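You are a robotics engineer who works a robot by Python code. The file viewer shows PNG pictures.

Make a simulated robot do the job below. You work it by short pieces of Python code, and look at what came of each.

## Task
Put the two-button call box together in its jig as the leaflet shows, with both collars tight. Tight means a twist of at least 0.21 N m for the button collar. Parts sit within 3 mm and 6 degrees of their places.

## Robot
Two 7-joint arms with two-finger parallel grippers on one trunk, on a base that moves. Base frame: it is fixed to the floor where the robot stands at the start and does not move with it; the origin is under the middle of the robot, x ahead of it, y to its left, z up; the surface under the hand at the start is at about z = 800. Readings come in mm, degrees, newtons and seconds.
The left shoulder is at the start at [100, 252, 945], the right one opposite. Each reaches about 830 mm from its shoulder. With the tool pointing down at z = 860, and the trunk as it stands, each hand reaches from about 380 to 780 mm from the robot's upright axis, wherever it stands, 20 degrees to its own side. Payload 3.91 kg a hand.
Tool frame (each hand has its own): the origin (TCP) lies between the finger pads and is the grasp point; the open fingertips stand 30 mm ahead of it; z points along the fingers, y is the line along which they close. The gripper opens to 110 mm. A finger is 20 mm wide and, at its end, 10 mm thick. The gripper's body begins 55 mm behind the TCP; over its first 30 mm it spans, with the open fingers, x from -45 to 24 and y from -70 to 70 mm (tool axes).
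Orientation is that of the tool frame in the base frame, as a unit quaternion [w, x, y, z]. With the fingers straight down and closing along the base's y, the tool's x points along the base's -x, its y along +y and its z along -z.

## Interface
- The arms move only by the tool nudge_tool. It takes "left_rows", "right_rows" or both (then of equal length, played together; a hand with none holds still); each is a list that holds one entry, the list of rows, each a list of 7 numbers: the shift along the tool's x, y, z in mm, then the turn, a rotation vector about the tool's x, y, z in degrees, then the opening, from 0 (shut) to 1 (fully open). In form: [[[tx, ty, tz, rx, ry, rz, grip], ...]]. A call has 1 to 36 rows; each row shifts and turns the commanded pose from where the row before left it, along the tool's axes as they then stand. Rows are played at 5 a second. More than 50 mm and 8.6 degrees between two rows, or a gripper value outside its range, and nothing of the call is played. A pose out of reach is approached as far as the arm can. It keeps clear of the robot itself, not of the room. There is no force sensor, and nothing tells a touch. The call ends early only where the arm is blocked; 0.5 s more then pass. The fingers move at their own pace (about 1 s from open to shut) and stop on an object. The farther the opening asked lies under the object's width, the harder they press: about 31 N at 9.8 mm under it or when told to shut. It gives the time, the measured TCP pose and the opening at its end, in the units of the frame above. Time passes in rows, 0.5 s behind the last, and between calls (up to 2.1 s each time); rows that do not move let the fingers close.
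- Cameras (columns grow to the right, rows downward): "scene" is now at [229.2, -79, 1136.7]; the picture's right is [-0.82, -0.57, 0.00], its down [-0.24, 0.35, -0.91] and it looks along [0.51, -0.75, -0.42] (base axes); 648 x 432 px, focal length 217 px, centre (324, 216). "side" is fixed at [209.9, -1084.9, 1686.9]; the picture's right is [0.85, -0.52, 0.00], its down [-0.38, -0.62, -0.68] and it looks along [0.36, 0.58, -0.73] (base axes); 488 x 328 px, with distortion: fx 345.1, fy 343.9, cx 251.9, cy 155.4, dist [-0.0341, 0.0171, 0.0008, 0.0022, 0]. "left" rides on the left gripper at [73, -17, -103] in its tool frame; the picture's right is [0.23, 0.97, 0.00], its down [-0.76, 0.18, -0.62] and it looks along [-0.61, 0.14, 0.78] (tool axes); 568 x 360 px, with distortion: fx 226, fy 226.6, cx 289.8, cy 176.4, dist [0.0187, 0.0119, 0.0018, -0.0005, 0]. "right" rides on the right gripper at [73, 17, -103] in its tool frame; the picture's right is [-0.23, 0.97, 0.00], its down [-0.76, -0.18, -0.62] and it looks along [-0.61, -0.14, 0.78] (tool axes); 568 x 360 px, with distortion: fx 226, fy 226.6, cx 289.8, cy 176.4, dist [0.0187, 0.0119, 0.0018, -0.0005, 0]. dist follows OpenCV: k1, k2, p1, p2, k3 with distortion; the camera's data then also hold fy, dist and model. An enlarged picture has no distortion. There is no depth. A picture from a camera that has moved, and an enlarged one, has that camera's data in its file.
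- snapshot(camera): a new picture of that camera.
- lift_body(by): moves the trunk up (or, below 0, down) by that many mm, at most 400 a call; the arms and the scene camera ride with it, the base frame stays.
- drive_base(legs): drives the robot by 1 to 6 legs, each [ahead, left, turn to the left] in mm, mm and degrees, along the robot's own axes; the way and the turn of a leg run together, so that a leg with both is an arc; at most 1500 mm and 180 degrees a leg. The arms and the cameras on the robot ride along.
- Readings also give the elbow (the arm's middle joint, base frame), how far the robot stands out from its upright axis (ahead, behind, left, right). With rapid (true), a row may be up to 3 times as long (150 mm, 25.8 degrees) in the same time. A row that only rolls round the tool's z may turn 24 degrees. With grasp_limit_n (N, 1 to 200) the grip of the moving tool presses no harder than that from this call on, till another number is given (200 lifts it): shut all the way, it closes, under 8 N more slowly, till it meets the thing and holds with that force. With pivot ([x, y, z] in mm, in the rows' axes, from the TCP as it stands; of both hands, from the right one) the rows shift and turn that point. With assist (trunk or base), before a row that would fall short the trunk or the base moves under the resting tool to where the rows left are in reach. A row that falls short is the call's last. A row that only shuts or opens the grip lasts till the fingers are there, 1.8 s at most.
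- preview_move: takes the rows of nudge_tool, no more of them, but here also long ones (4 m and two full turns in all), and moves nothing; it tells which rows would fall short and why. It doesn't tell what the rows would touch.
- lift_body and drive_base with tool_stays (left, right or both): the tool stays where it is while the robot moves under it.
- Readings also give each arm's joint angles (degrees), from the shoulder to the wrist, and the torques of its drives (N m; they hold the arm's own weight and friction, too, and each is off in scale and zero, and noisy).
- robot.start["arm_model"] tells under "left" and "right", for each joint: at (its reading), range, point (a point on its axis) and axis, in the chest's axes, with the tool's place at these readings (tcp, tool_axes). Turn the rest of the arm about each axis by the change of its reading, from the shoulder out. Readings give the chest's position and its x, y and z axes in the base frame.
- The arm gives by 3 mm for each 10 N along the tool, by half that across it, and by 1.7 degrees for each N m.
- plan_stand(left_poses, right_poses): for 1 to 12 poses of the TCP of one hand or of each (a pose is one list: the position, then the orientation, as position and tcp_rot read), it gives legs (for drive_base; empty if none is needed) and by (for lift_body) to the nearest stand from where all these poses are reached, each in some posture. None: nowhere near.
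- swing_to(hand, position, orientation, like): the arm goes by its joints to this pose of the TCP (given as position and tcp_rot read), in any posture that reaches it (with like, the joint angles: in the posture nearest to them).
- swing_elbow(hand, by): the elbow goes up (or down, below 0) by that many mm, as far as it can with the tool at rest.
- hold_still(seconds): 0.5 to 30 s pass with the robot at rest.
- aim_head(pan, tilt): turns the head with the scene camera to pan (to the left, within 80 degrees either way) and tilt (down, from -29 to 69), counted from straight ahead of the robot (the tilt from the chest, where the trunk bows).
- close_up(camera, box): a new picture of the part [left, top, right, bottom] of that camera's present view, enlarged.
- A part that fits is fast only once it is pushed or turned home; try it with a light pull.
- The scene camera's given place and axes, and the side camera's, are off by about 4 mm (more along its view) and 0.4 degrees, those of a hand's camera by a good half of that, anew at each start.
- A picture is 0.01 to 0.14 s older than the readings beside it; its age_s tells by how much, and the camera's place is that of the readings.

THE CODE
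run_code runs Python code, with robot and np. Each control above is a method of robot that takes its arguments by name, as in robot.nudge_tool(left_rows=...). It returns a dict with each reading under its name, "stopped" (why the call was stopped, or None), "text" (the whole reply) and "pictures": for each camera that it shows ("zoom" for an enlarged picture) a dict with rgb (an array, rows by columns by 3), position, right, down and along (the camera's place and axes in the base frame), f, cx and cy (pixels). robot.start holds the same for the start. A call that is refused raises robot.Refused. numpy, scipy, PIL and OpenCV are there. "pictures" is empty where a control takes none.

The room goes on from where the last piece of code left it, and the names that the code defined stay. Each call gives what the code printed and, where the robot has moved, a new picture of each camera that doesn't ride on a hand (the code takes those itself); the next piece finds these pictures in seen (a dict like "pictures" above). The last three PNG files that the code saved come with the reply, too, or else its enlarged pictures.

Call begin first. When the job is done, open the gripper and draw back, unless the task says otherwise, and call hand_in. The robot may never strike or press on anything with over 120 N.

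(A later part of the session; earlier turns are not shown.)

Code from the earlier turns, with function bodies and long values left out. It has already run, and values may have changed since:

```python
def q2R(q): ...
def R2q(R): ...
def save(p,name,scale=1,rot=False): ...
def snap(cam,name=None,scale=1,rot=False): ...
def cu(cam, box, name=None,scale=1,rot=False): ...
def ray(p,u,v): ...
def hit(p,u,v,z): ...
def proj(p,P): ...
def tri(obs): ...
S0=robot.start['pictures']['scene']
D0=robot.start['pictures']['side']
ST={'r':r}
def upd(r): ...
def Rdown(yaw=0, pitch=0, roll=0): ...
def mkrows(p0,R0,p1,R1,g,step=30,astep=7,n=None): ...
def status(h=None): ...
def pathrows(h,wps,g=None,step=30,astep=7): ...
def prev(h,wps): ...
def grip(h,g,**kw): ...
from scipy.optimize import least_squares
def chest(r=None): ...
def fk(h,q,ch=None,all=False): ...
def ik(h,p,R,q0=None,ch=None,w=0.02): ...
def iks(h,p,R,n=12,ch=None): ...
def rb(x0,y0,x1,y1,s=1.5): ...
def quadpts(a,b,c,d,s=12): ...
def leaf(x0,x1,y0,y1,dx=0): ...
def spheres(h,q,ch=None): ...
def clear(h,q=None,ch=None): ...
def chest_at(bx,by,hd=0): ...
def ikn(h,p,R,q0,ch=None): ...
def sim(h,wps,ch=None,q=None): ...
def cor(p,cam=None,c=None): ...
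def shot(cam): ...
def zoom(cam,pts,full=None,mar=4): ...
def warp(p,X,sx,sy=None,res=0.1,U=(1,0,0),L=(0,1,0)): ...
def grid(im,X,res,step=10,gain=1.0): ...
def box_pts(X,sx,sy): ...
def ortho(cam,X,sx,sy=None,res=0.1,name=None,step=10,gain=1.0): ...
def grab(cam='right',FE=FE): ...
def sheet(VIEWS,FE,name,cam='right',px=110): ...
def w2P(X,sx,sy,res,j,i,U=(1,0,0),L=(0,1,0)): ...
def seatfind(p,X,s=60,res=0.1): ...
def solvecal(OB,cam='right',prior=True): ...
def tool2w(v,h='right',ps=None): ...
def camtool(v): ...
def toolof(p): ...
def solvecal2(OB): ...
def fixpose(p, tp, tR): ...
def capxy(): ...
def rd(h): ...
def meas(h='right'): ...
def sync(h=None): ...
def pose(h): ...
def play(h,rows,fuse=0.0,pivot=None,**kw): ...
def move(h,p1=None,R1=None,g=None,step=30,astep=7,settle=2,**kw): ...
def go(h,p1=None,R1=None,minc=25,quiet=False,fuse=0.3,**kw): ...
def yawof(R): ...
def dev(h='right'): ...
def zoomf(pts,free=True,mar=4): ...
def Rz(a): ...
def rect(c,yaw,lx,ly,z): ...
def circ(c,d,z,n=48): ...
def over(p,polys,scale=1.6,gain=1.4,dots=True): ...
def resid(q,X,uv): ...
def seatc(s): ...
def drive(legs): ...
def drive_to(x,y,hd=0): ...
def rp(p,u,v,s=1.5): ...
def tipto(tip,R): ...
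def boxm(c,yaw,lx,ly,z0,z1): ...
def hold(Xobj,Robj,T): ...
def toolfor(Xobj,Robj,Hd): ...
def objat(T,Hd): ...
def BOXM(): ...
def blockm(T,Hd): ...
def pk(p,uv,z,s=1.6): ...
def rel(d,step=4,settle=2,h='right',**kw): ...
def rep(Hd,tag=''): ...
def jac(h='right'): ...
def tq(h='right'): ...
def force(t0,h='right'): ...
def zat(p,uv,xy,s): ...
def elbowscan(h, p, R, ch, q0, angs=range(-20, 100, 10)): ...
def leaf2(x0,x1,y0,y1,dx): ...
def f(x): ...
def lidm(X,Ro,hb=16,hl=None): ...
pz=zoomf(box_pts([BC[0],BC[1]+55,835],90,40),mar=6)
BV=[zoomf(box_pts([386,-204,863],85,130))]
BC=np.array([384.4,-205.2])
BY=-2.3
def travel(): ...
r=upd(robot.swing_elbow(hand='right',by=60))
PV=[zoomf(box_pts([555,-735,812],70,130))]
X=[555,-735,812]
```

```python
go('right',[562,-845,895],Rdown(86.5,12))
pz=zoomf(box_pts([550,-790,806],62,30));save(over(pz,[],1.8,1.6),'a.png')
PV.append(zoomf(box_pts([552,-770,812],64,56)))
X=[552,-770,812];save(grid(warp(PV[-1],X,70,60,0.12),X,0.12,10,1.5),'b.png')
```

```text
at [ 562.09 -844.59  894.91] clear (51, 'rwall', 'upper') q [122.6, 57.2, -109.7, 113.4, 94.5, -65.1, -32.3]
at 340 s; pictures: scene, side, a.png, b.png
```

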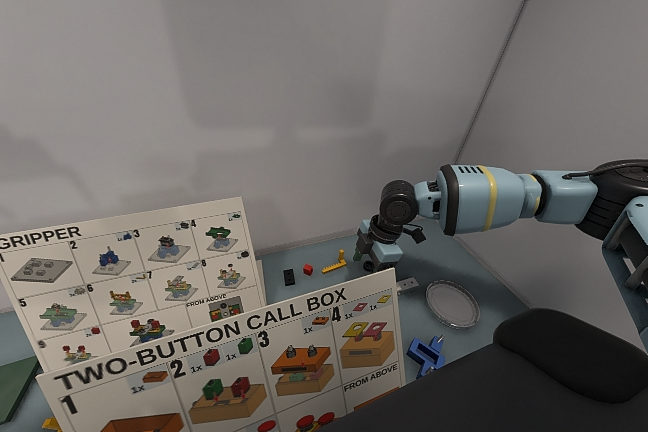

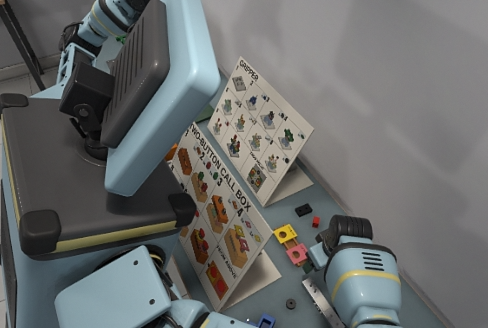

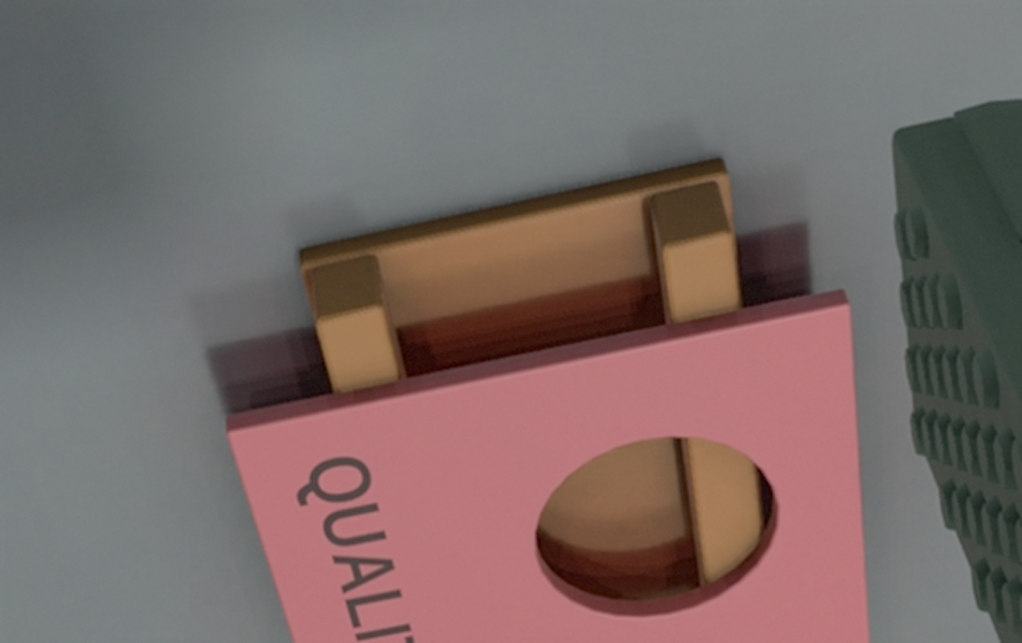

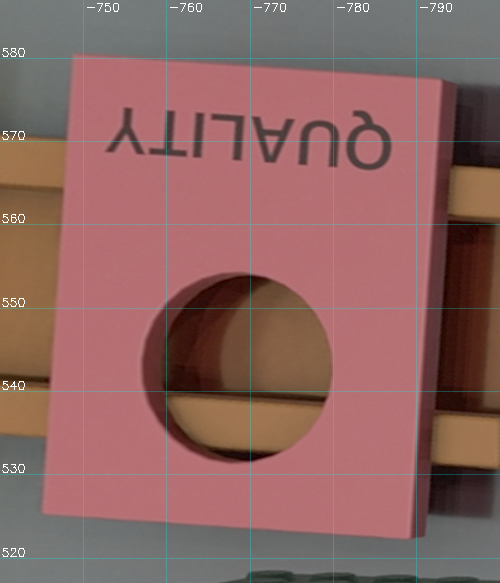

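```python
A=pk(pz,(722,158),800.3,1.8);z1=zat(pz,(726,173),A,1.8);A=pk(pz,(715,183),z1,1.8);z2=zat(pz,(729,232),A,1.8);A=pk(pz,(845,290),z2,1.8);z3=zat(pz,(849,305),A,1.8);print(z1,z2,z3)
def platem(X,Ro):   # origin: hole centre at the plate's underside; x toward the short end
    return [np.array(X)+P@Ro.T for P in (rect([-8.5,0],0,54.8,43.7,2),circ([0,0],22.5,2,36),circ([0,0],22.5,0,24))]
Ph=np.array([542.8,-770.7]);Py=180-3.6
Pc=Ph+(Rz(Py)@[-8.5,0,0])[:2];R=Rdown(86.4)
grip('right',68/110)
go('right',tipto([*Pc,860],R),R)
go('right',tipto([*Pc,824],R),R,step=10)
pz=zoomf(box_pts([*Pc,813],80,56));save(over(pz,platem([*Ph,812],Rz(Py)),1.8),'a.png');print(dev())
```

```text
802.4846104754284 809.4717985536097 811.5175361200385
at [ 551.17 -771.6   890.02] clear (40, 'call', 'fore') q [123.0, 39.9, -111.3, 113.4, 88.5, -72.7, -13.1]
at [ 551.58 -770.95  853.79] clear (34, 'call', 'fore') q [119.0, 39.1, -111.7, 111.8, 84.4, -70.8, -12.6]
(array([ 0.68,  0.66, -0.48]), array([-0.08, -0.13, -0.15]))
at 343 s; pictures: scene, side, a.png
```

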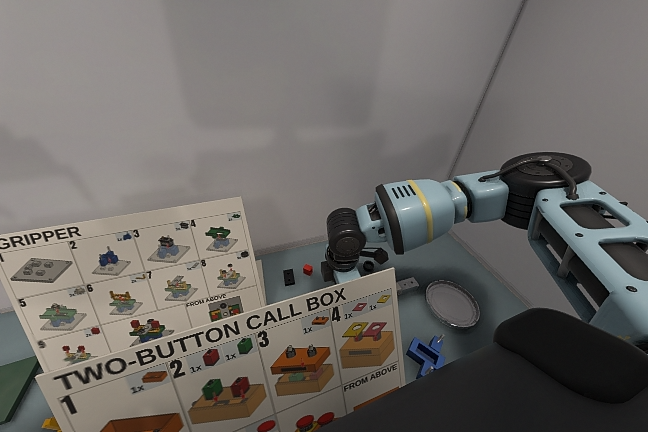

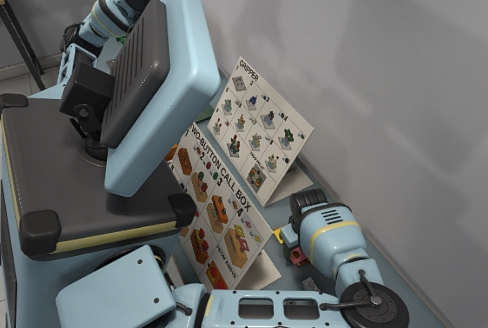

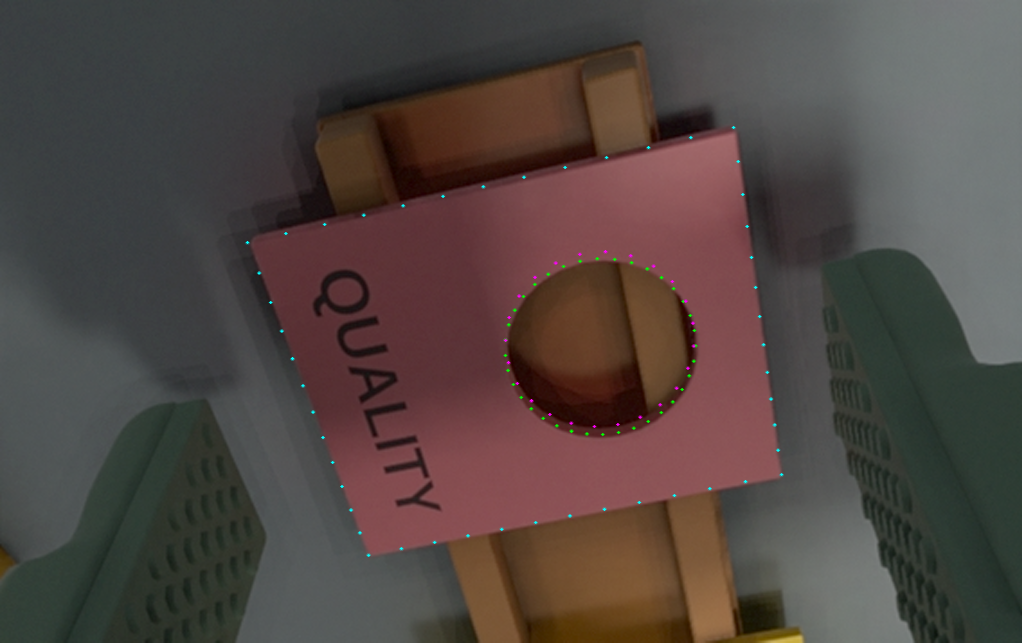

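```python
obs=[]
for k,uv in enumerate([(368,556),(251,243),(736,133),(781,476)]): obs.append((3,k,pz,(np.array(uv)+.5)/1.8))
for i,X,sx,sy,res,L in [(0,[555,-735,812],76,140,.15,[(568,82),(861,102),(836,468),(540,449)]),(1,[555,-735,812],76,140,.15,[(572,86),(866,106),(841,472),(547,452)]),(2,[552,-770,812],70,60,.12,[(73,54),(442,79),(411,538),(42,513)])]:
    for k,(j,ii) in enumerate(L): obs.append((i,k,PV[i],proj(PV[i],w2P(X,sx,sy,res,j,ii))))
def f(x):
    m=rect(x[:2],x[2],x[3],x[4],x[5]);dv=x[6:].reshape(4,3)
    return np.r_[np.concatenate([resid(p,m[k]+dv[i],uv)/0.15 for i,k,p,uv in obs]),dv.ravel()/0.4]
s=least_squares(f,np.r_[551,-770,-3.6,55,44,813,np.zeros(12)]);print(s.x,np.sqrt(np.diag(np.linalg.inv(s.jac.T@s.jac)))[:6])
print('rack bottom corner',tri([(PV[0],*proj(PV[0],w2P([555,-735,812],76,140,.15,926,173))),(pz,(319+.5)/1.8,(120+.5)/1.8)]))
print(ST['r']['chest axes'],ST['r']['chest position'])
```

```text
[ 551.24 -771.15   -3.94   54.56   43.71  814.09    0.36    0.      0.17   -0.28   -0.24   -0.16   -0.01    0.01    0.01   -0.07    0.23   -0.02] [0.21 0.39 0.06 0.23 0.19 0.74]
rack bottom corner (array([ 568.21, -800.94,  798.51]), [0.08, 0.08])
[[0.8982, 0.0057, -0.4395], [-0.0064, 1.0, 0.0], [0.4395, 0.0028, 0.8982]] [145.7, -600.3, 1152.7]
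at 343 s; pictures: none, as the robot has not moved
```

```python
Pc=np.array([551.2,-771.1]);R=Rdown(86.1)
go('right',tipto([*Pc,805],R),R,step=6);T0=tq()
for i in range(6):
    rel([0,0,-1.5],step=1);F=force(T0);d,a=dev();z=pose('right')[0][2]-30;print(z.round(1),(z+d[2]).round(1),F)
    if F[2]<-4: break
pz=zoomf(box_pts([*Pc,810],80,56),free=False);save(over(pz,[rect(Pc,-3.9,54.6,43.7,814.1)],1.6),'a.png')
go('right',tipto([*Pc,810],R),R,step=3)
```

```text
at [ 551.17 -771.26  834.81] clear (34, 'call', 'fore') q [116.9, 38.7, -112.4, 110.9, 82.3, -69.4, -12.3]
803.3 803.9 [-0.38 -0.62  0.9 ]
801.8 802.9 [-0.36 -0.52  0.55]
800.3 801.5 [-0.37 -0.55  0.38]
798.8 799.9 [-0.22 -0.34 -2.07]
797.3 799.8 [ 0.21  0.18 -4.2 ]
at [ 551.37 -770.92  840.16] clear (33, 'call', 'fore') q [118.9, 38.8, -112.9, 111.4, 84.2, -69.4, -12.7]
at 351 s; pictures: scene, side, a.png
```

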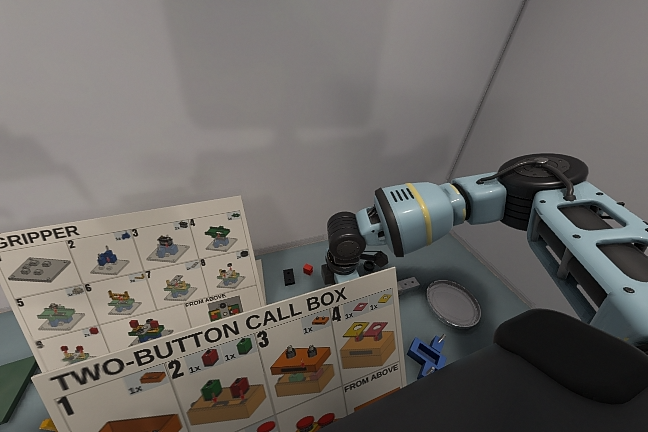

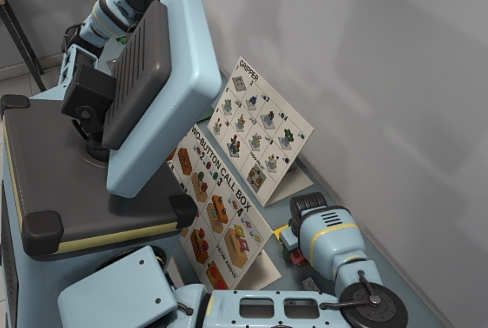

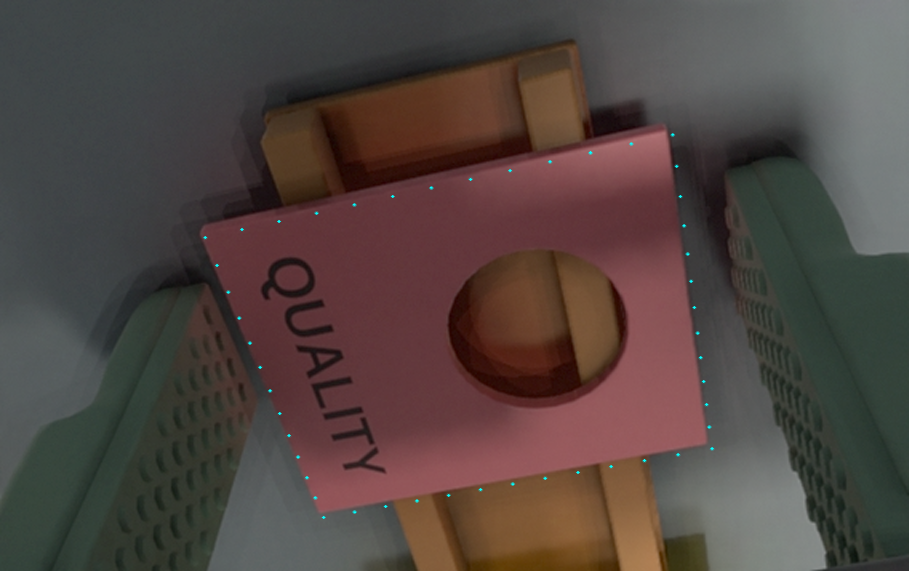

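```python
Pc=np.array([551.6,-770.8])
go('right',tipto([*Pc,808.3],R),R,step=3,fuse=0);print(dev())
grip('right',59/110)
r=grip('right',0,grasp_limit_n=8);print(r['right_opening']);r=grip('right',0,grasp_limit_n=20);print(r['right_opening'],dev())
pg=zoomf(box_pts([*Pc,812],80,56));TG=pg['tool']
rel([0,0,15],step=3);rel([0,0,30],step=10,fuse=0.3);print(ST['r']['right_opening'])
pz=zoomf(tool2w(box_pts([0,0,27],56,80)))
def tw(pz,z,sx=60,sy=70,res=0.1,c=(0,0)):  # picture rectified on the tool plane z; up = +x tool, left = -y tool... 
    tp,tR=pz['tool'];return warp(pz,tp+tR@np.array([c[0],c[1],z]),sx,sy,res,U=tR[:,0],L=-tR[:,1])
def tgrid(im,res=0.1,c=(0,0),gain=1.5):
    im=(255*(im/255.)**(1/gain)).astype(np.uint8).copy();H,W=im.shape[:2]
    for k in range(-60,61,10):
        i=int(round((H-1)/2-(k-c[0])/res));j=int(round((W-1)/2+(k-c[1])/res))
        for t in range(0,max(H,W),10):
            if 0<=i<H and t<W: im[i,t]=(0,255,255)
            if 0<=j<W and t<H: im[t,j]=(0,255,255)
    return im
save(np.hstack([tgrid(tw(pg,26.5)),tgrid(tw(pz,26.5))]),'a.png',0.85)
```

```text
at [ 551.6 -770.8  838.3] clear (33, 'call', 'fore') q [118.7, 38.7, -113.0, 111.2, 84.0, -69.3, -12.7]
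(array([-0.26, -0.26,  0.03]), array([-0.05,  0.2 ,  0.21]))
54.6
54.4 (array([-0.26, -0.26,  0.13]), array([-0.05,  0.2 ,  0.22]))
54.3
at 356 s; pictures: scene, side, a.png
```

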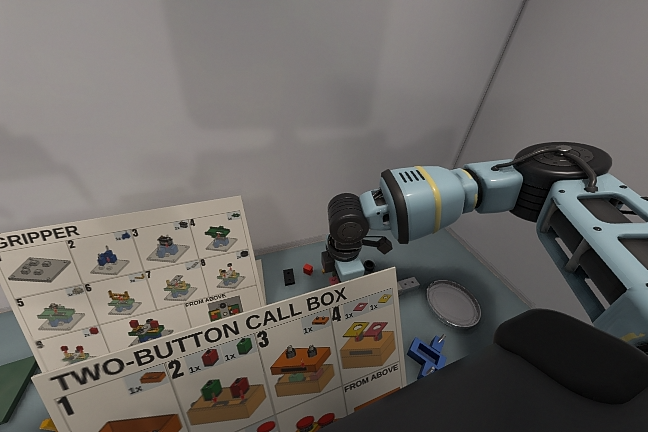

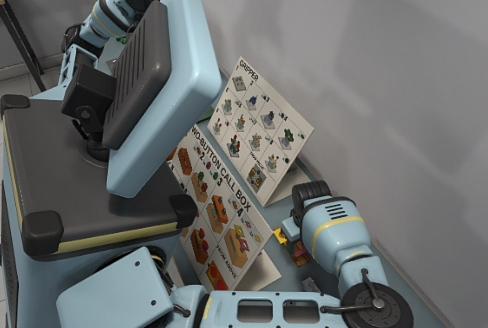

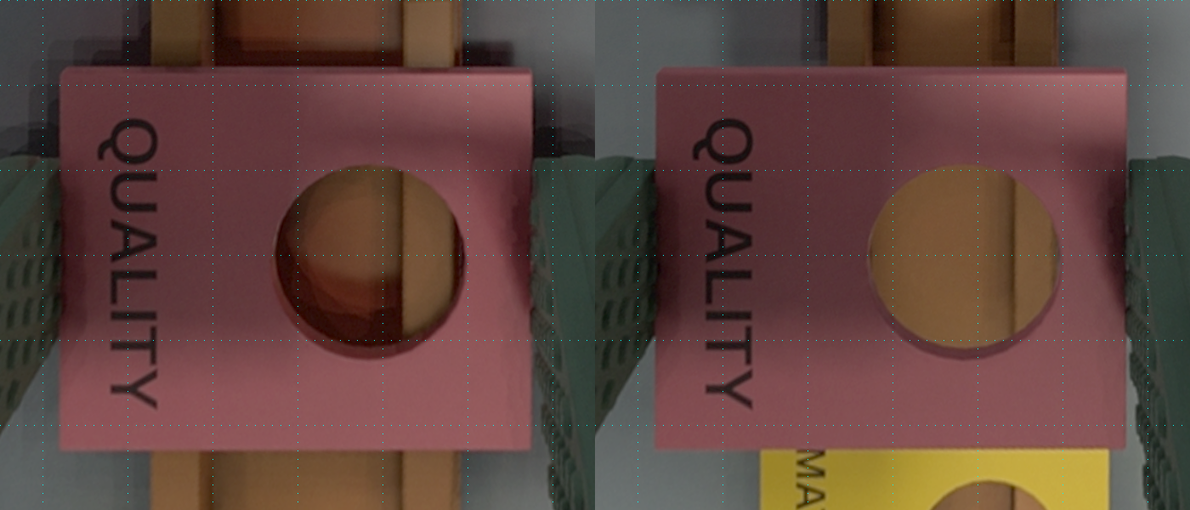

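```python
HP=(np.array([-0.47,8.6,27.8]),np.array([[0,1,0],[1,0,0],[0,0,-1.]]))
go('right',[580,-785,960],Rdown(86))
go('right',[600,-790,1060],Rdown(40))
go('right',[600,-790,1150],Rdown(0,10))
go('right',[530,-785,1175],Rdown(0,14))
drive_to(15,-400)
drive_to(10,130)
upd(robot.aim_head(pan=-35,tilt=45));
def barrel(s): return BC+(Rz(BY)@np.array([6,29*s,0]))[:2]
go('right',[420,-150,1080],Rdown(-45,5))
go('right',*toolfor([*barrel(-1),960],Rz(BY),HP))
go('right',*toolfor([*barrel(-1),905],Rz(BY),HP),step=15)
pz=zoomf(box_pts([388,-225,880],90,90));save(over(pz,lidm([*BC,841.3],Rz(BY))[1:]+platem(*objat(pz['tool'],HP))[:2],1.8),'a.png');print(ST['r']['right_opening'])
```

```text
at [ 580.31 -785.5   960.37] clear (70, 'call', 'body') q [129.6, 41.7, -105.2, 108.8, 97.8, -81.0, -20.8]
at [ 600.05 -790.02 1059.58] clear (115, 'call', 'cam') q [140.3, 39.7, -104.0, 101.4, 108.4, -88.2, 19.5]
at [ 599.73 -789.86 1150.11] clear (127, 'rwall', 'upper') q [152.5, 39.6, -103.3, 101.5, 110.2, -90.0, 60.2]
at [ 529.98 -784.84 1174.85] clear (101, 'rwall', 'upper') q [153.0, 45.1, -93.1, 115.8, 110.2, -94.6, 71.7]
base [19.3, -399.3, -0.2] None R [ 446.06 -586.7  1174.04] L [ 397.1  -19.6 1169. ] (78, 'call', 'finger') (314, 'call', 'finger')
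base [4.8, 132.2, 0.3] None R [ 434.9   -52.84 1174.77] L [ 384.1  513.1 1168.4] (220, 'call', 'upper') (322, 'weigh', 'finger')
at [ 420.15 -150.05 1079.79] clear (184, 'call', 'finger') q [148.9, 60.0, -104.1, 122.5, 106.1, -94.8, 106.0]
at [ 380.97 -233.35  987.7 ] clear (102, 'call', 'body') q [144.1, 79.5, -113.4, 128.3, 96.5, -90.3, 140.3]
at [ 380.58 -233.54  932.97] clear (91, 'call', 'body') q [136.7, 80.0, -116.3, 128.8, 89.2, -82.8, 140.5]
54.3
at 377 s; pictures: scene, side, a.png
```

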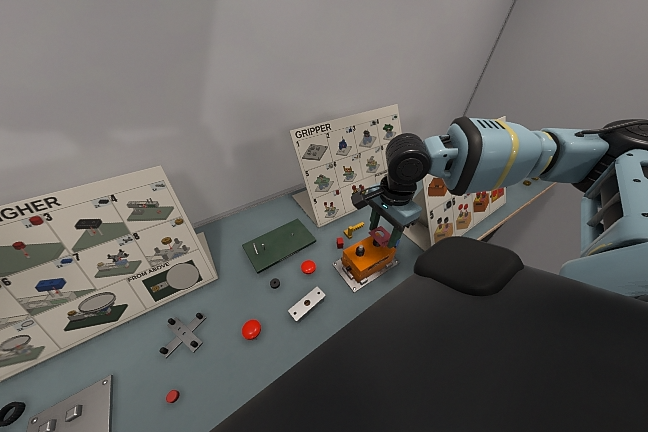

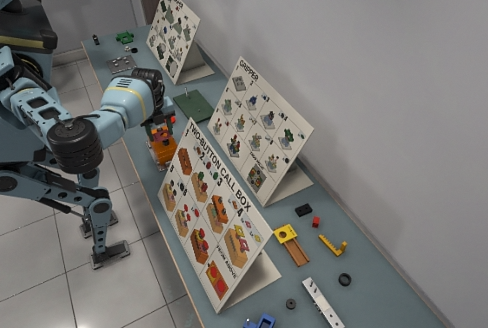

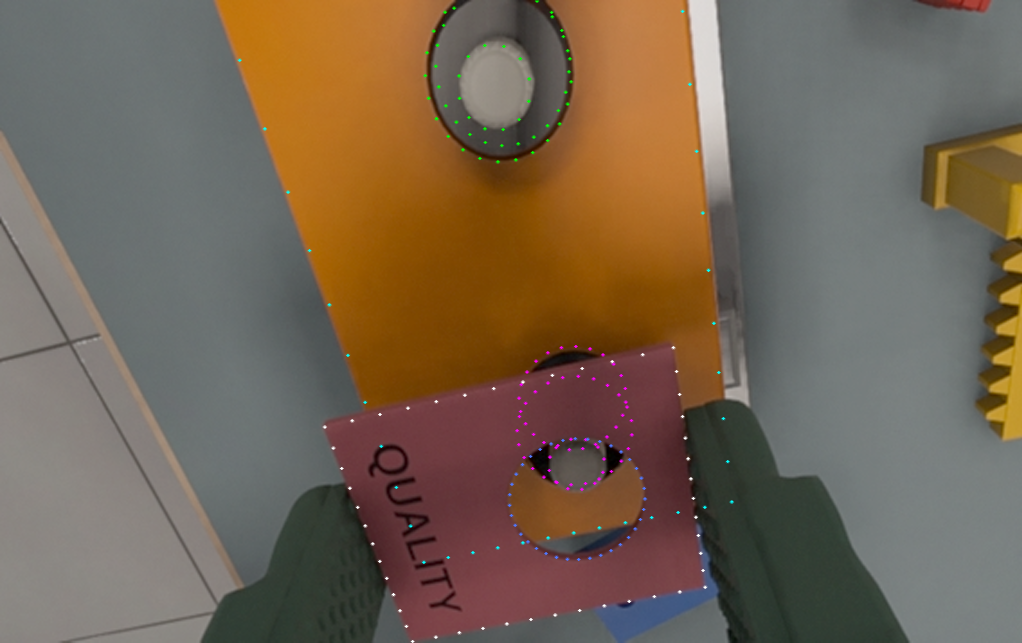

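```python
BC=BC+[0.3,-0.3]
go('right',*toolfor([*barrel(-1),882.5],Rz(BY),HP),step=5);T0=tq()
pz=zoomf(box_pts([*barrel(-1),880],34,34),mar=2);X,Ro=objat(pz['tool'],HP);print(X,barrel(-1))
save(over(pz,[circ(barrel(-1),22,879.5,36),circ(barrel(-1),10,893,18),circ(X,22.5,X[2]+2,36)],1.8,1.8),'a.png')
```

```text
at [ 380.95 -233.93  910.25] clear (87, 'call', 'body') q [133.6, 79.4, -117.5, 128.1, 86.3, -79.7, 140.6]
[ 389.5  -234.61  882.37] [ 389.53 -234.72]
at 379 s; pictures: scene, side, a.png
```

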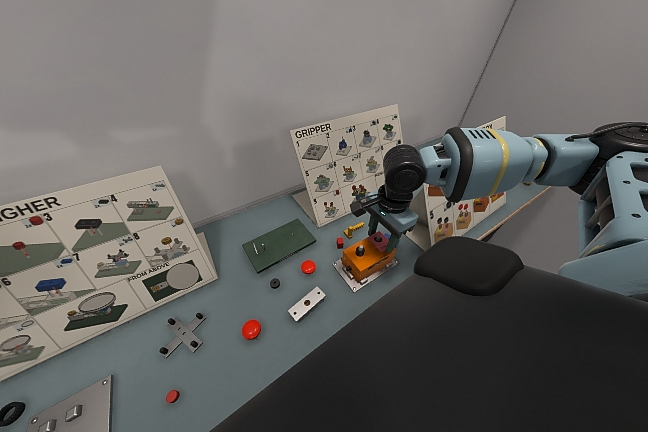

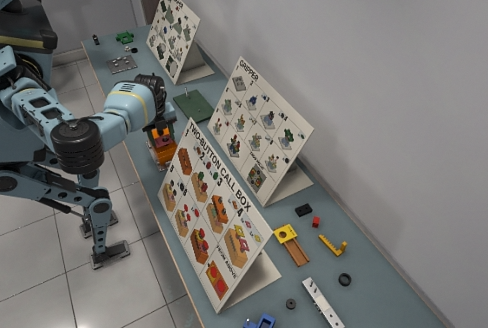

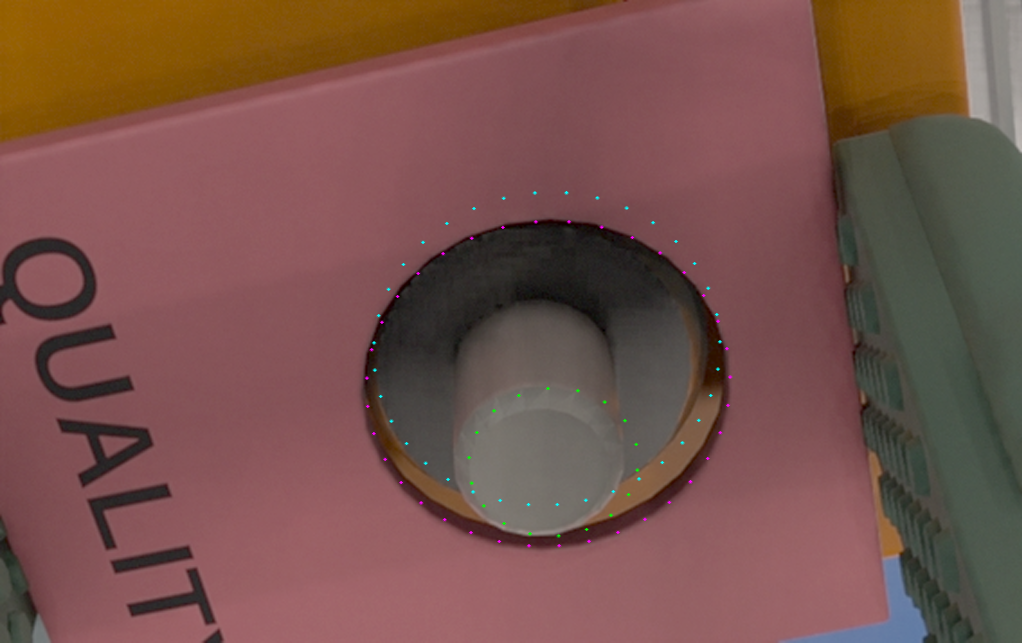

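```python
a=pk(pz,(538,459),893,1.8);b=pk(pz,(545,383),X[2]+2,1.8);print(a,b,a-b)
rel([(a-b)[0],(a-b)[1],0]);T0=tq()
def down(Hd,n,dz=2,lim=3,t0=None):
    for i in range(n):
        rel([0,0,-dz],step=1.2);F=force(T0);d,a=dev();z=objat(pose('right'),Hd)[0][2];print(z.round(1),(z+d[2]).round(1),F)
        if F[2]<-lim: return False
    return True
down(HP,4,1.5,2.5)
pz=zoomf(box_pts([*barrel(-1),876],34,34),mar=2);save(over(pz,[],1.4,1.8),'a.png')
```

```text
[ 388.75 -234.2   893.  ] [ 389.48 -234.01  884.37] [-0.73 -0.19  8.63]
881.0 880.5 [-0.2   0.21 -0.54]
879.5 879.1 [-0.01  0.33  0.5 ]
878.0 878.4 [-0.04  0.33  0.7 ]
876.5 875.9 [-0.26  0.28  0.96]
at 383 s; pictures: scene, side, a.png
```

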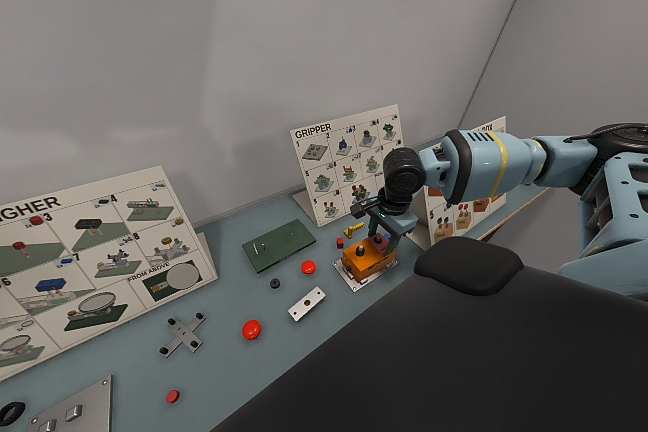

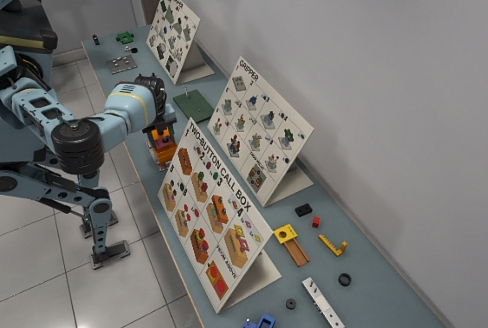

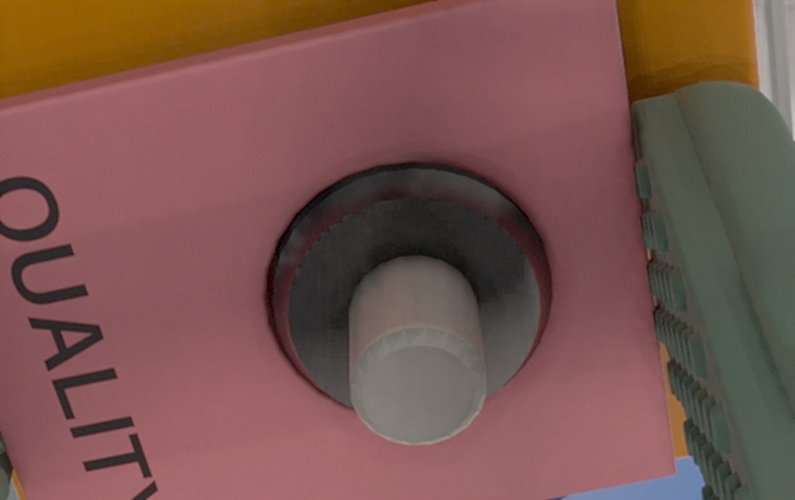

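```python
down(HP,3,2.5,2.5) and down(HP,5,1.2,1.5)
pz=zoomf(box_pts([*barrel(-1),866],70,60),mar=2,free=False);im1=over(pz,[],1.0,1.5)
rel([0,0,1.0],step=1)
grip('right',62/110);upd(robot.hold_still(seconds=0.5))
rel([0,0,10],step=3);rel([0,0,45],step=12,fuse=0.3)
pz=zoomf(box_pts([386,-215,865],80,110));X=[386,-205,865.4]
save(grid(warp(pz,X,84,130,0.15),X,0.15,10,1.3),'b.png');save(im1,'a.png')
```

```text
874.0 874.2 [-0.13  0.51  0.79]
871.5 871.8 [-0.2  0.4  0.6]
869.0 870.1 [-0.48 -0.02  0.85]
867.8 868.3 [-0.17  0.27  0.59]
866.6 867.9 [-0.35  0.37 -0.83]
865.4 867.6 [ 0.1   1.06 -4.12]
at 393 s; pictures: scene, side, b.png, a.png
```

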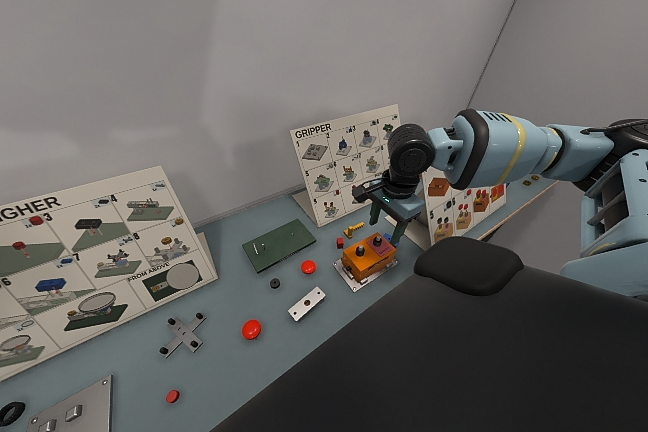

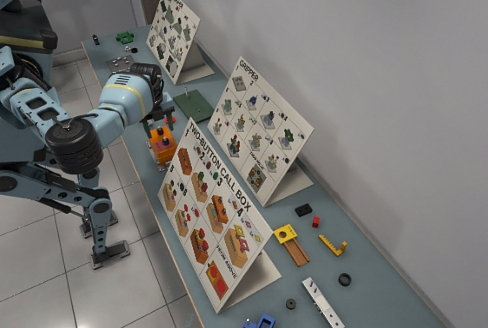

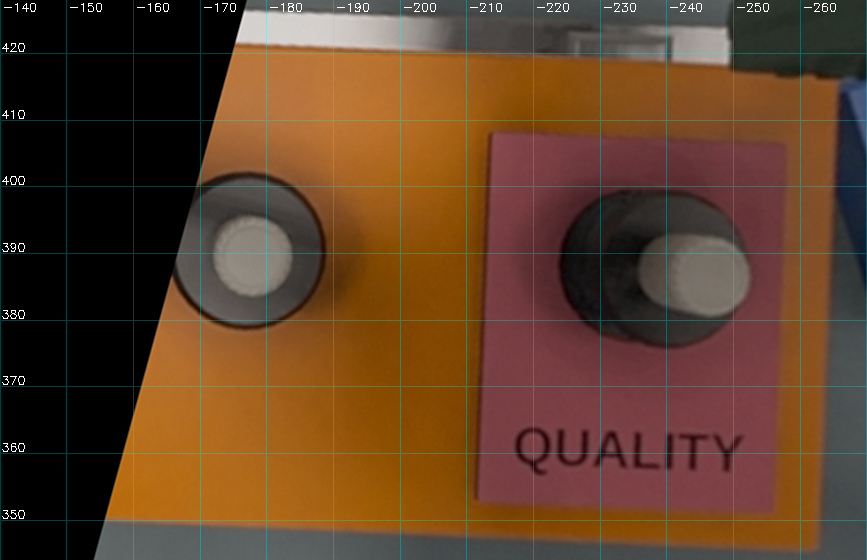

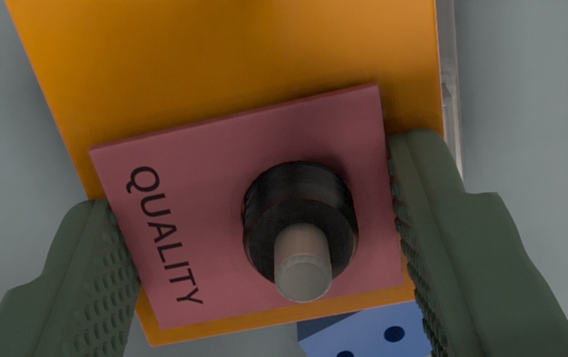

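```python
BC=np.array([383.5,-205.7]);BY=-2.2
go('right',[390,-200,1000],Rdown(-45,5))
travel()
drive_to(15,-600)
drive_to(100,-630)
upd(robot.aim_head(pan=-15,tilt=40));
go('right',[600,-790,1150],Rdown(0,10))
go('right',[590,-770,1030],Rdown(87,0))
print(ST['r']['right_elbow'],clear('right'))
Yh=np.array([547.6,-699.8]);Yy=180-3.7;Yc=Yh+(Rz(Yy)@[-8.5,0,0])[:2];R=Rdown(86.3)
print(sim('right',[([565,-730,940],R),([*Yc,880],R),([*Yc,838],R)]))
```

```text
at [ 390.03 -199.7   999.76] clear (134, 'call', 'finger') q [144.9, 72.8, -111.9, 131.6, 94.4, -89.9, 102.5]
at [ 429.89  -52.96 1175.14] clear (225, 'call', 'upper') q [154.6, 45.3, -93.9, 116.8, 111.0, -94.4, 72.0]
base [11.8, -591.7, -0.1] None R [ 432.92 -781.66 1174.82] L [ 392.8 -214.5 1168.8] (80, 'call', 'finger') (140, 'call', 'finger')
base [98.8, -631.3, -0.2] None R [ 520.   -819.35 1175.09] L [ 479.3 -254.  1169.4] (67, 'rwall', 'upper') (109, 'call', 'finger')
at [ 599.92 -790.49 1149.89] clear (116, 'rwall', 'upper') q [147.9, 35.1, -97.2, 99.5, 107.8, -92.4, 63.5]
at [ 590.44 -769.85 1030.19] clear (80, 'call', 'rail') q [131.9, 33.1, -96.5, 101.5, 103.0, -89.5, -19.6]
[444.2, -1041.2, 1215.0] [(80, 'call', 'rail'), (114, 'wall', 'rail')]
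((26, 'call', 'fore'), np.float64(0.0), array([ 114.,   22., -107.,  102.,   84.,  -73.,   -6.]))
at 414 s; pictures: scene, side
```

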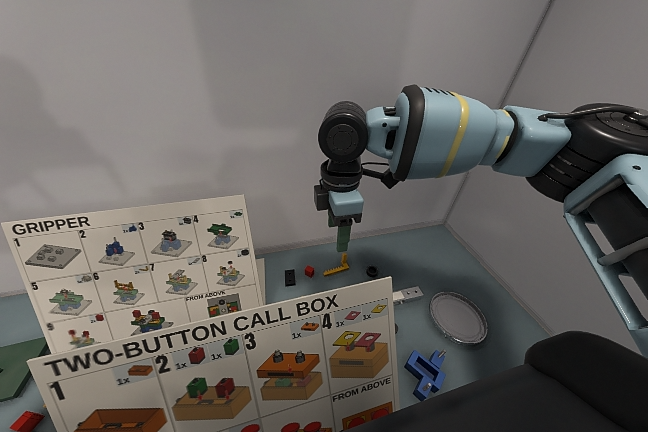

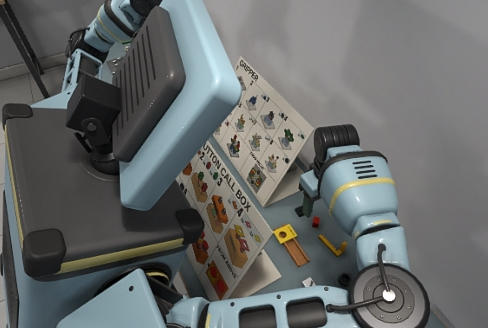

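```python
r=upd(robot.swing_elbow(hand='right',by=55));sync('right');print(r['right_elbow'],r['right_joint angles'],r['stopped'])
grip('right',68/110)
go('right',[565,-730,940],R)
go('right',[*Yc,885],R,step=15)
go('right',tipto([*Yc,822],R),R,step=10)
pz=zoomf(box_pts([*Yc,813],80,56));save(over(pz,platem([*Yh,810.3],Rz(Yy))[:2],1.6),'a.png');print(dev())
```

```text
[431.6, -1031.1, 1268.3] [143.9, 30.7, -112.0, 101.6, 111.7, -78.9, -22.9] None
at [ 564.72 -730.58  940.38] clear (53, 'call', 'rail') q [137.1, 25.1, -116.3, 106.7, 104.0, -68.8, -12.0]
at [ 556.2  -700.02  885.2 ] clear (39, 'call', 'rail') q [131.8, 18.7, -119.3, 104.4, 99.3, -63.4, -6.8]
at [ 555.89 -700.7   852.27] clear (32, 'call', 'rail') q [128.0, 17.9, -120.9, 103.1, 95.6, -61.1, -5.9]
(array([-0.45, -0.83,  0.63]), array([0.02, 0.07, 0.06]))
at 420 s; pictures: scene, side, a.png
```

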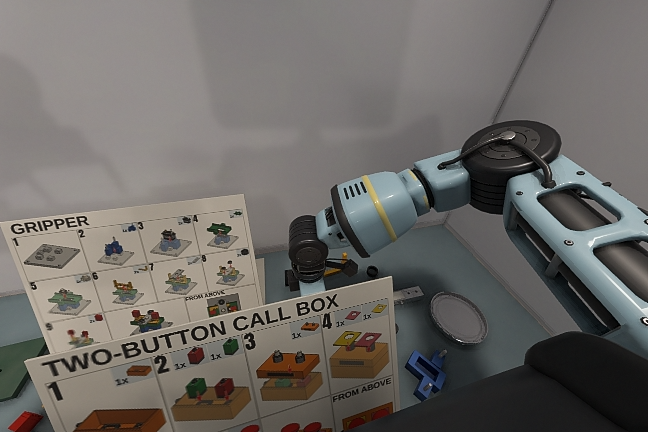

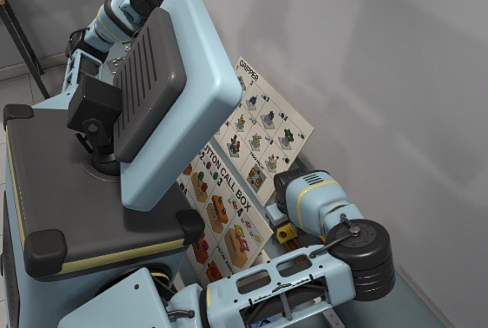

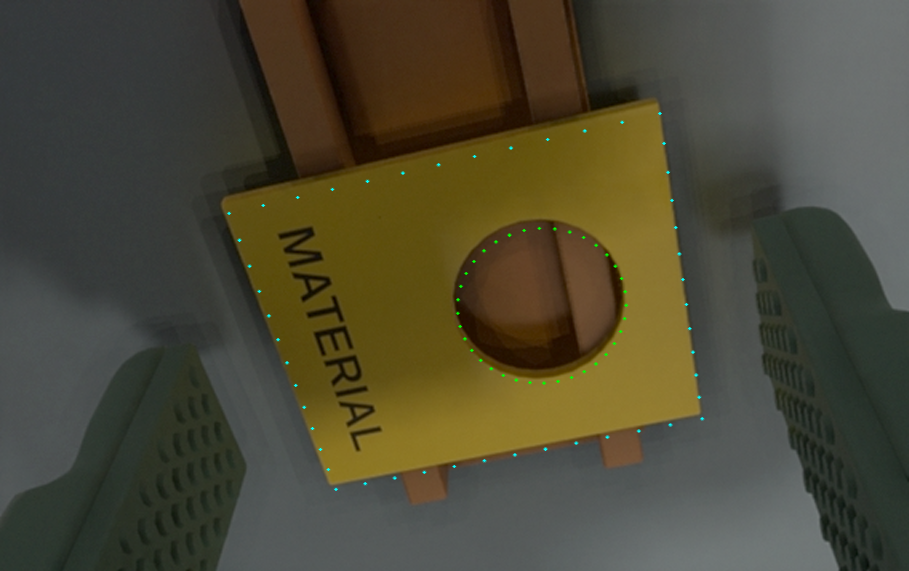

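```python
Yc=Yc+[0.2,-1.0]
go('right',tipto([*Yc,808.2],R),R,step=4,fuse=0);print(dev())
grip('right',59/110)
r=grip('right',0,grasp_limit_n=8);print(r['right_opening']);r=grip('right',0,grasp_limit_n=20);print(r['right_opening'],dev())
rel([0,0,15],step=3);rel([0,0,30],step=10,fuse=0.3);print(ST['r']['right_opening'])
pz=zoomf(tool2w(box_pts([0,0,27],56,80)))
save(tgrid(tw(pz,25.8)),'a.png')
```

```text
at [ 556.28 -701.35  838.2 ] clear (30, 'call', 'rail') q [126.5, 17.6, -121.6, 102.3, 94.1, -60.3, -5.7]
(array([-0.41,  0.99,  0.99]), array([0.01, 0.11, 0.02]))
54.8
54.5 (array([-0.53,  1.04,  0.98]), array([0.01, 0.13, 0.02]))
54.3
at 426 s; pictures: scene, side, a.png
```

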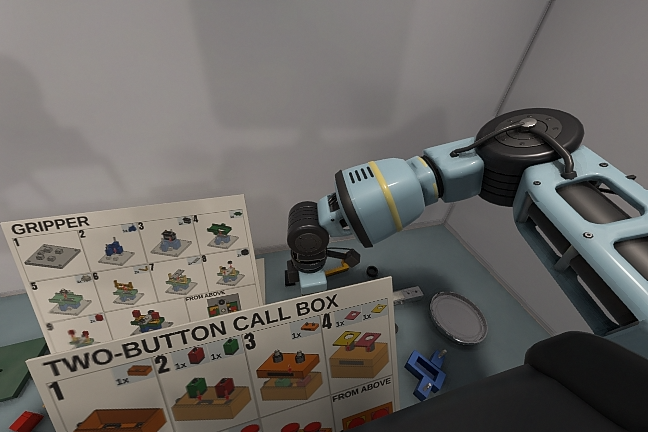

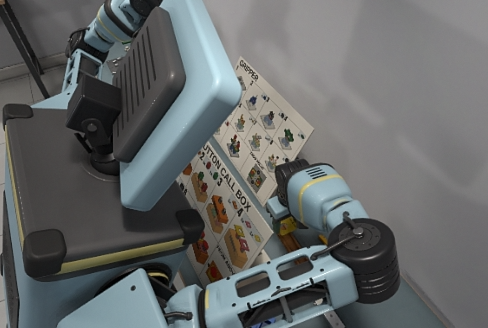

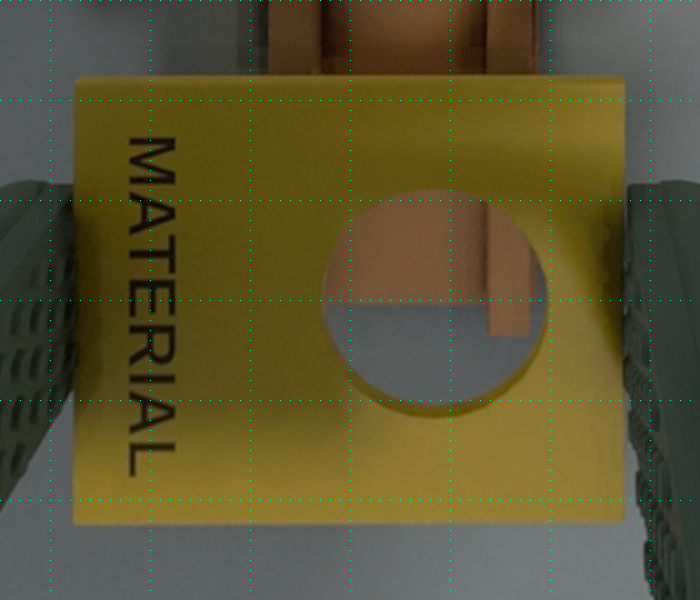

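```python
HP=(np.array([-0.4,8.55,27.8]),np.array([[0,1,0],[1,0,0],[0,0,-1.]]))
go('right',[580,-760,960],Rdown(86))
go('right',[600,-790,1060],Rdown(40))
r=upd(robot.swing_elbow(hand='right',by=-60));sync('right');print(r['right_elbow'],r['right_joint angles'],r['stopped'])
go('right',[600,-790,1150],Rdown(0,10))
go('right',[535,-795,1175],Rdown(0,14))
drive_to(15,-400)
drive_to(10,130)
upd(robot.aim_head(pan=-35,tilt=45));
go('right',[420,-130,1080],Rdown(-45,5))
go('right',*toolfor([*barrel(1),960],Rz(BY),HP))
go('right',*toolfor([*barrel(1),905],Rz(BY),HP),step=15)
pz=zoomf(box_pts([*barrel(1),885],70,70));save(over(pz,lidm([*BC,842],Rz(BY))[1:]+platem(*objat(pz['tool'],HP))[:2],1.6),'a.png');print(ST['r']['right_opening'])
```

```text
at [ 579.75 -760.22  960.04] clear (70, 'call', 'body') q [139.2, 29.1, -116.6, 105.4, 106.1, -71.0, -17.7]
at [ 600.1  -790.24 1060.14] clear (116, 'call', 'cam') q [149.8, 31.4, -116.6, 98.9, 117.2, -78.8, 17.8]
[432.0, -1049.3, 1231.8] [136.4, 34.9, -97.6, 98.9, 106.7, -91.1, 22.7] None
at [ 599.89 -789.49 1149.76] clear (117, 'rwall', 'upper') q [146.6, 34.9, -95.3, 99.2, 107.0, -93.7, 64.0]
at [ 535.09 -795.12 1174.82] clear (90, 'rwall', 'upper') q [152.1, 40.6, -92.4, 112.8, 109.9, -94.4, 72.7]
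base [16.1, -399.7, -0.0] None R [ 451.9  -562.87 1175.09] L [ 394.5  -21.1 1169.2] (80, 'call', 'finger') (314, 'call', 'finger')
base [4.3, 130.4, 0.1] None R [ 445.51  -32.75 1174.3 ] L [ 385.9  508.6 1168.7] (218, 'call', 'upper') (321, 'weigh', 'finger')
at [ 419.91 -129.98 1080.19] clear (190, 'call', 'fore') q [148.6, 56.2, -103.0, 122.7, 107.5, -94.4, 109.8]
at [ 381.71 -176.11  987.93] clear (145, 'call', 'fore') q [141.9, 70.6, -111.0, 131.9, 98.6, -86.5, 152.0]
at [ 382.34 -175.69  932.83] clear (124, 'call', 'fore') q [135.6, 69.7, -116.0, 132.2, 89.6, -79.6, 153.3]
54.3
at 450 s; pictures: scene, side, a.png
```

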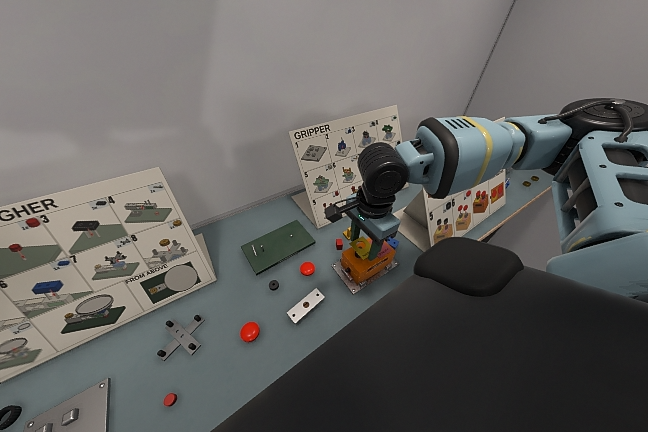

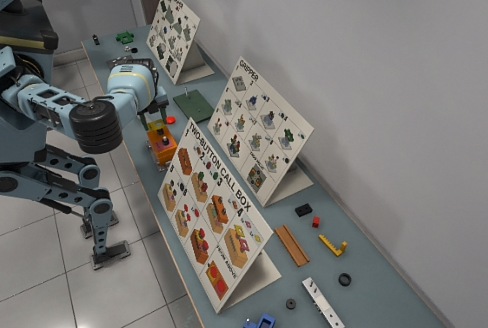

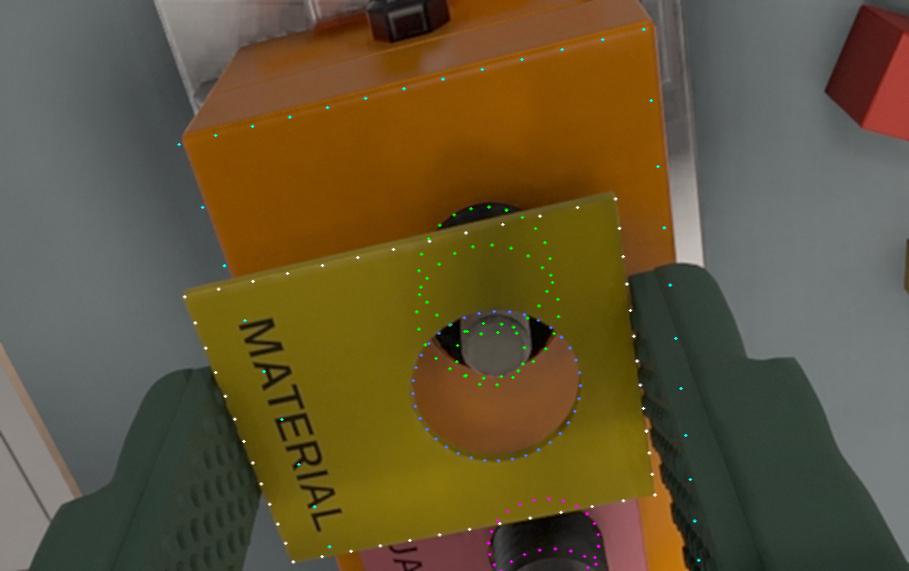

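```python
BC=BC+[1.1,0.7]
go('right',*toolfor([*barrel(1),883],Rz(BY),HP),step=5)
pz=zoomf(box_pts([*barrel(1),880],34,34),mar=2);X,Ro=objat(pz['tool'],HP);print(X,barrel(1))
save(over(pz,[circ(barrel(1),22,879.5,36),circ(barrel(1),10,893,18),circ(X,22.5,X[2]+2,36)],1.6,1.8),'a.png')
```

```text
at [ 383.21 -175.41  910.58] clear (116, 'call', 'fore') q [132.5, 69.3, -117.1, 131.5, 86.3, -77.1, 153.6]
[ 391.9  -175.87  882.47] [ 391.71 -176.25]
at 451 s; pictures: scene, side, a.png
```

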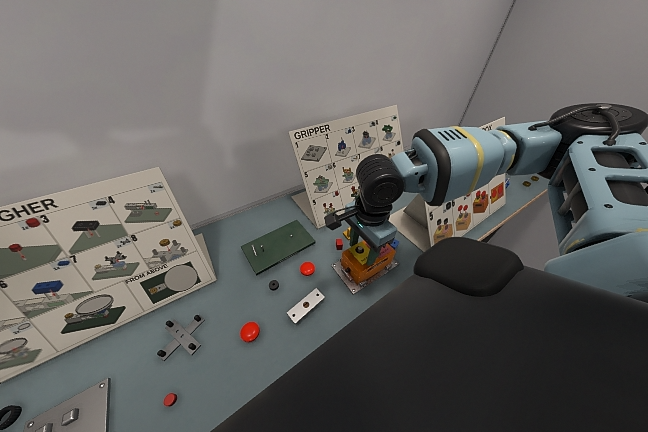

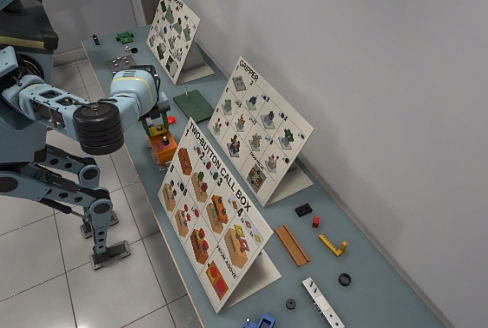

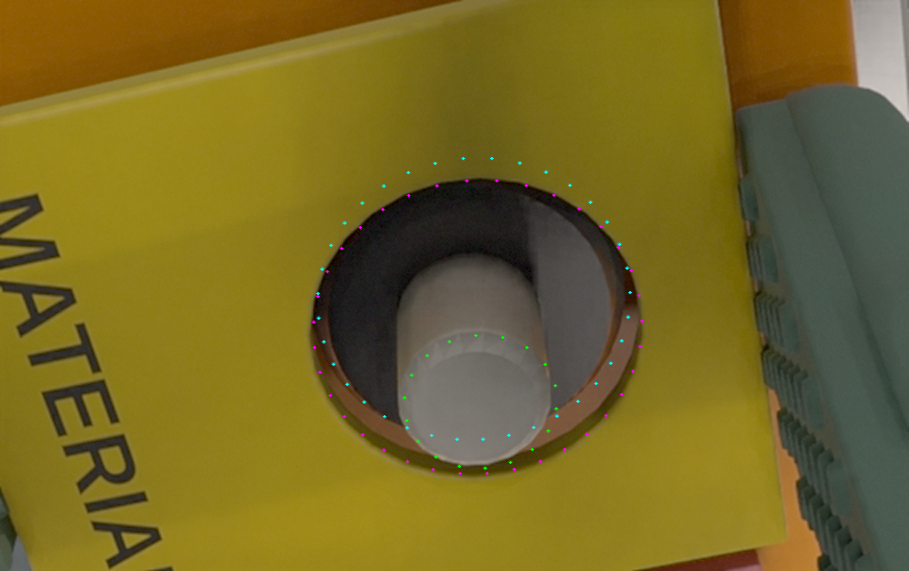

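```python
a=pk(pz,(474,397),893,1.6);b=pk(pz,(476,327),X[2]+2,1.6);print(a,b,a-b)
rel([(a-b)[0],(a-b)[1],0]);T0=tq()
ok=down(HP,4,1.5,2.5) and down(HP,3,2.5,2.5)
ok and down(HP,5,1.2,1.5)
pz=zoomf(box_pts([*barrel(1),866],70,60),mar=2,free=False);save(over(pz,[],1.2,1.5),'a.png')
```

```text
[ 391.42 -175.72  893.  ] [ 391.95 -175.34  884.47] [-0.53 -0.38  8.53]
881.3 881.9 [-0.37 -0.32  0.87]
879.8 880.4 [-0.33 -0.28  0.62]
878.3 878.3 [-0.26 -0.67  0.86]
876.8 878.1 [-0.24 -0.33  1.07]
874.3 875.8 [-0.51 -0.56  1.54]
871.8 872.8 [-0.55 -0.53  1.52]
869.3 871.2 [-0.58 -0.59  1.28]
868.1 868.3 [-0.65 -0.66  1.71]
866.9 868.0 [-0.51 -0.39  0.65]
865.7 867.5 [-0.53 -0.24 -0.54]
864.5 867.2 [-0.43 -0.02 -3.17]
at 462 s; pictures: scene, side, a.png
```

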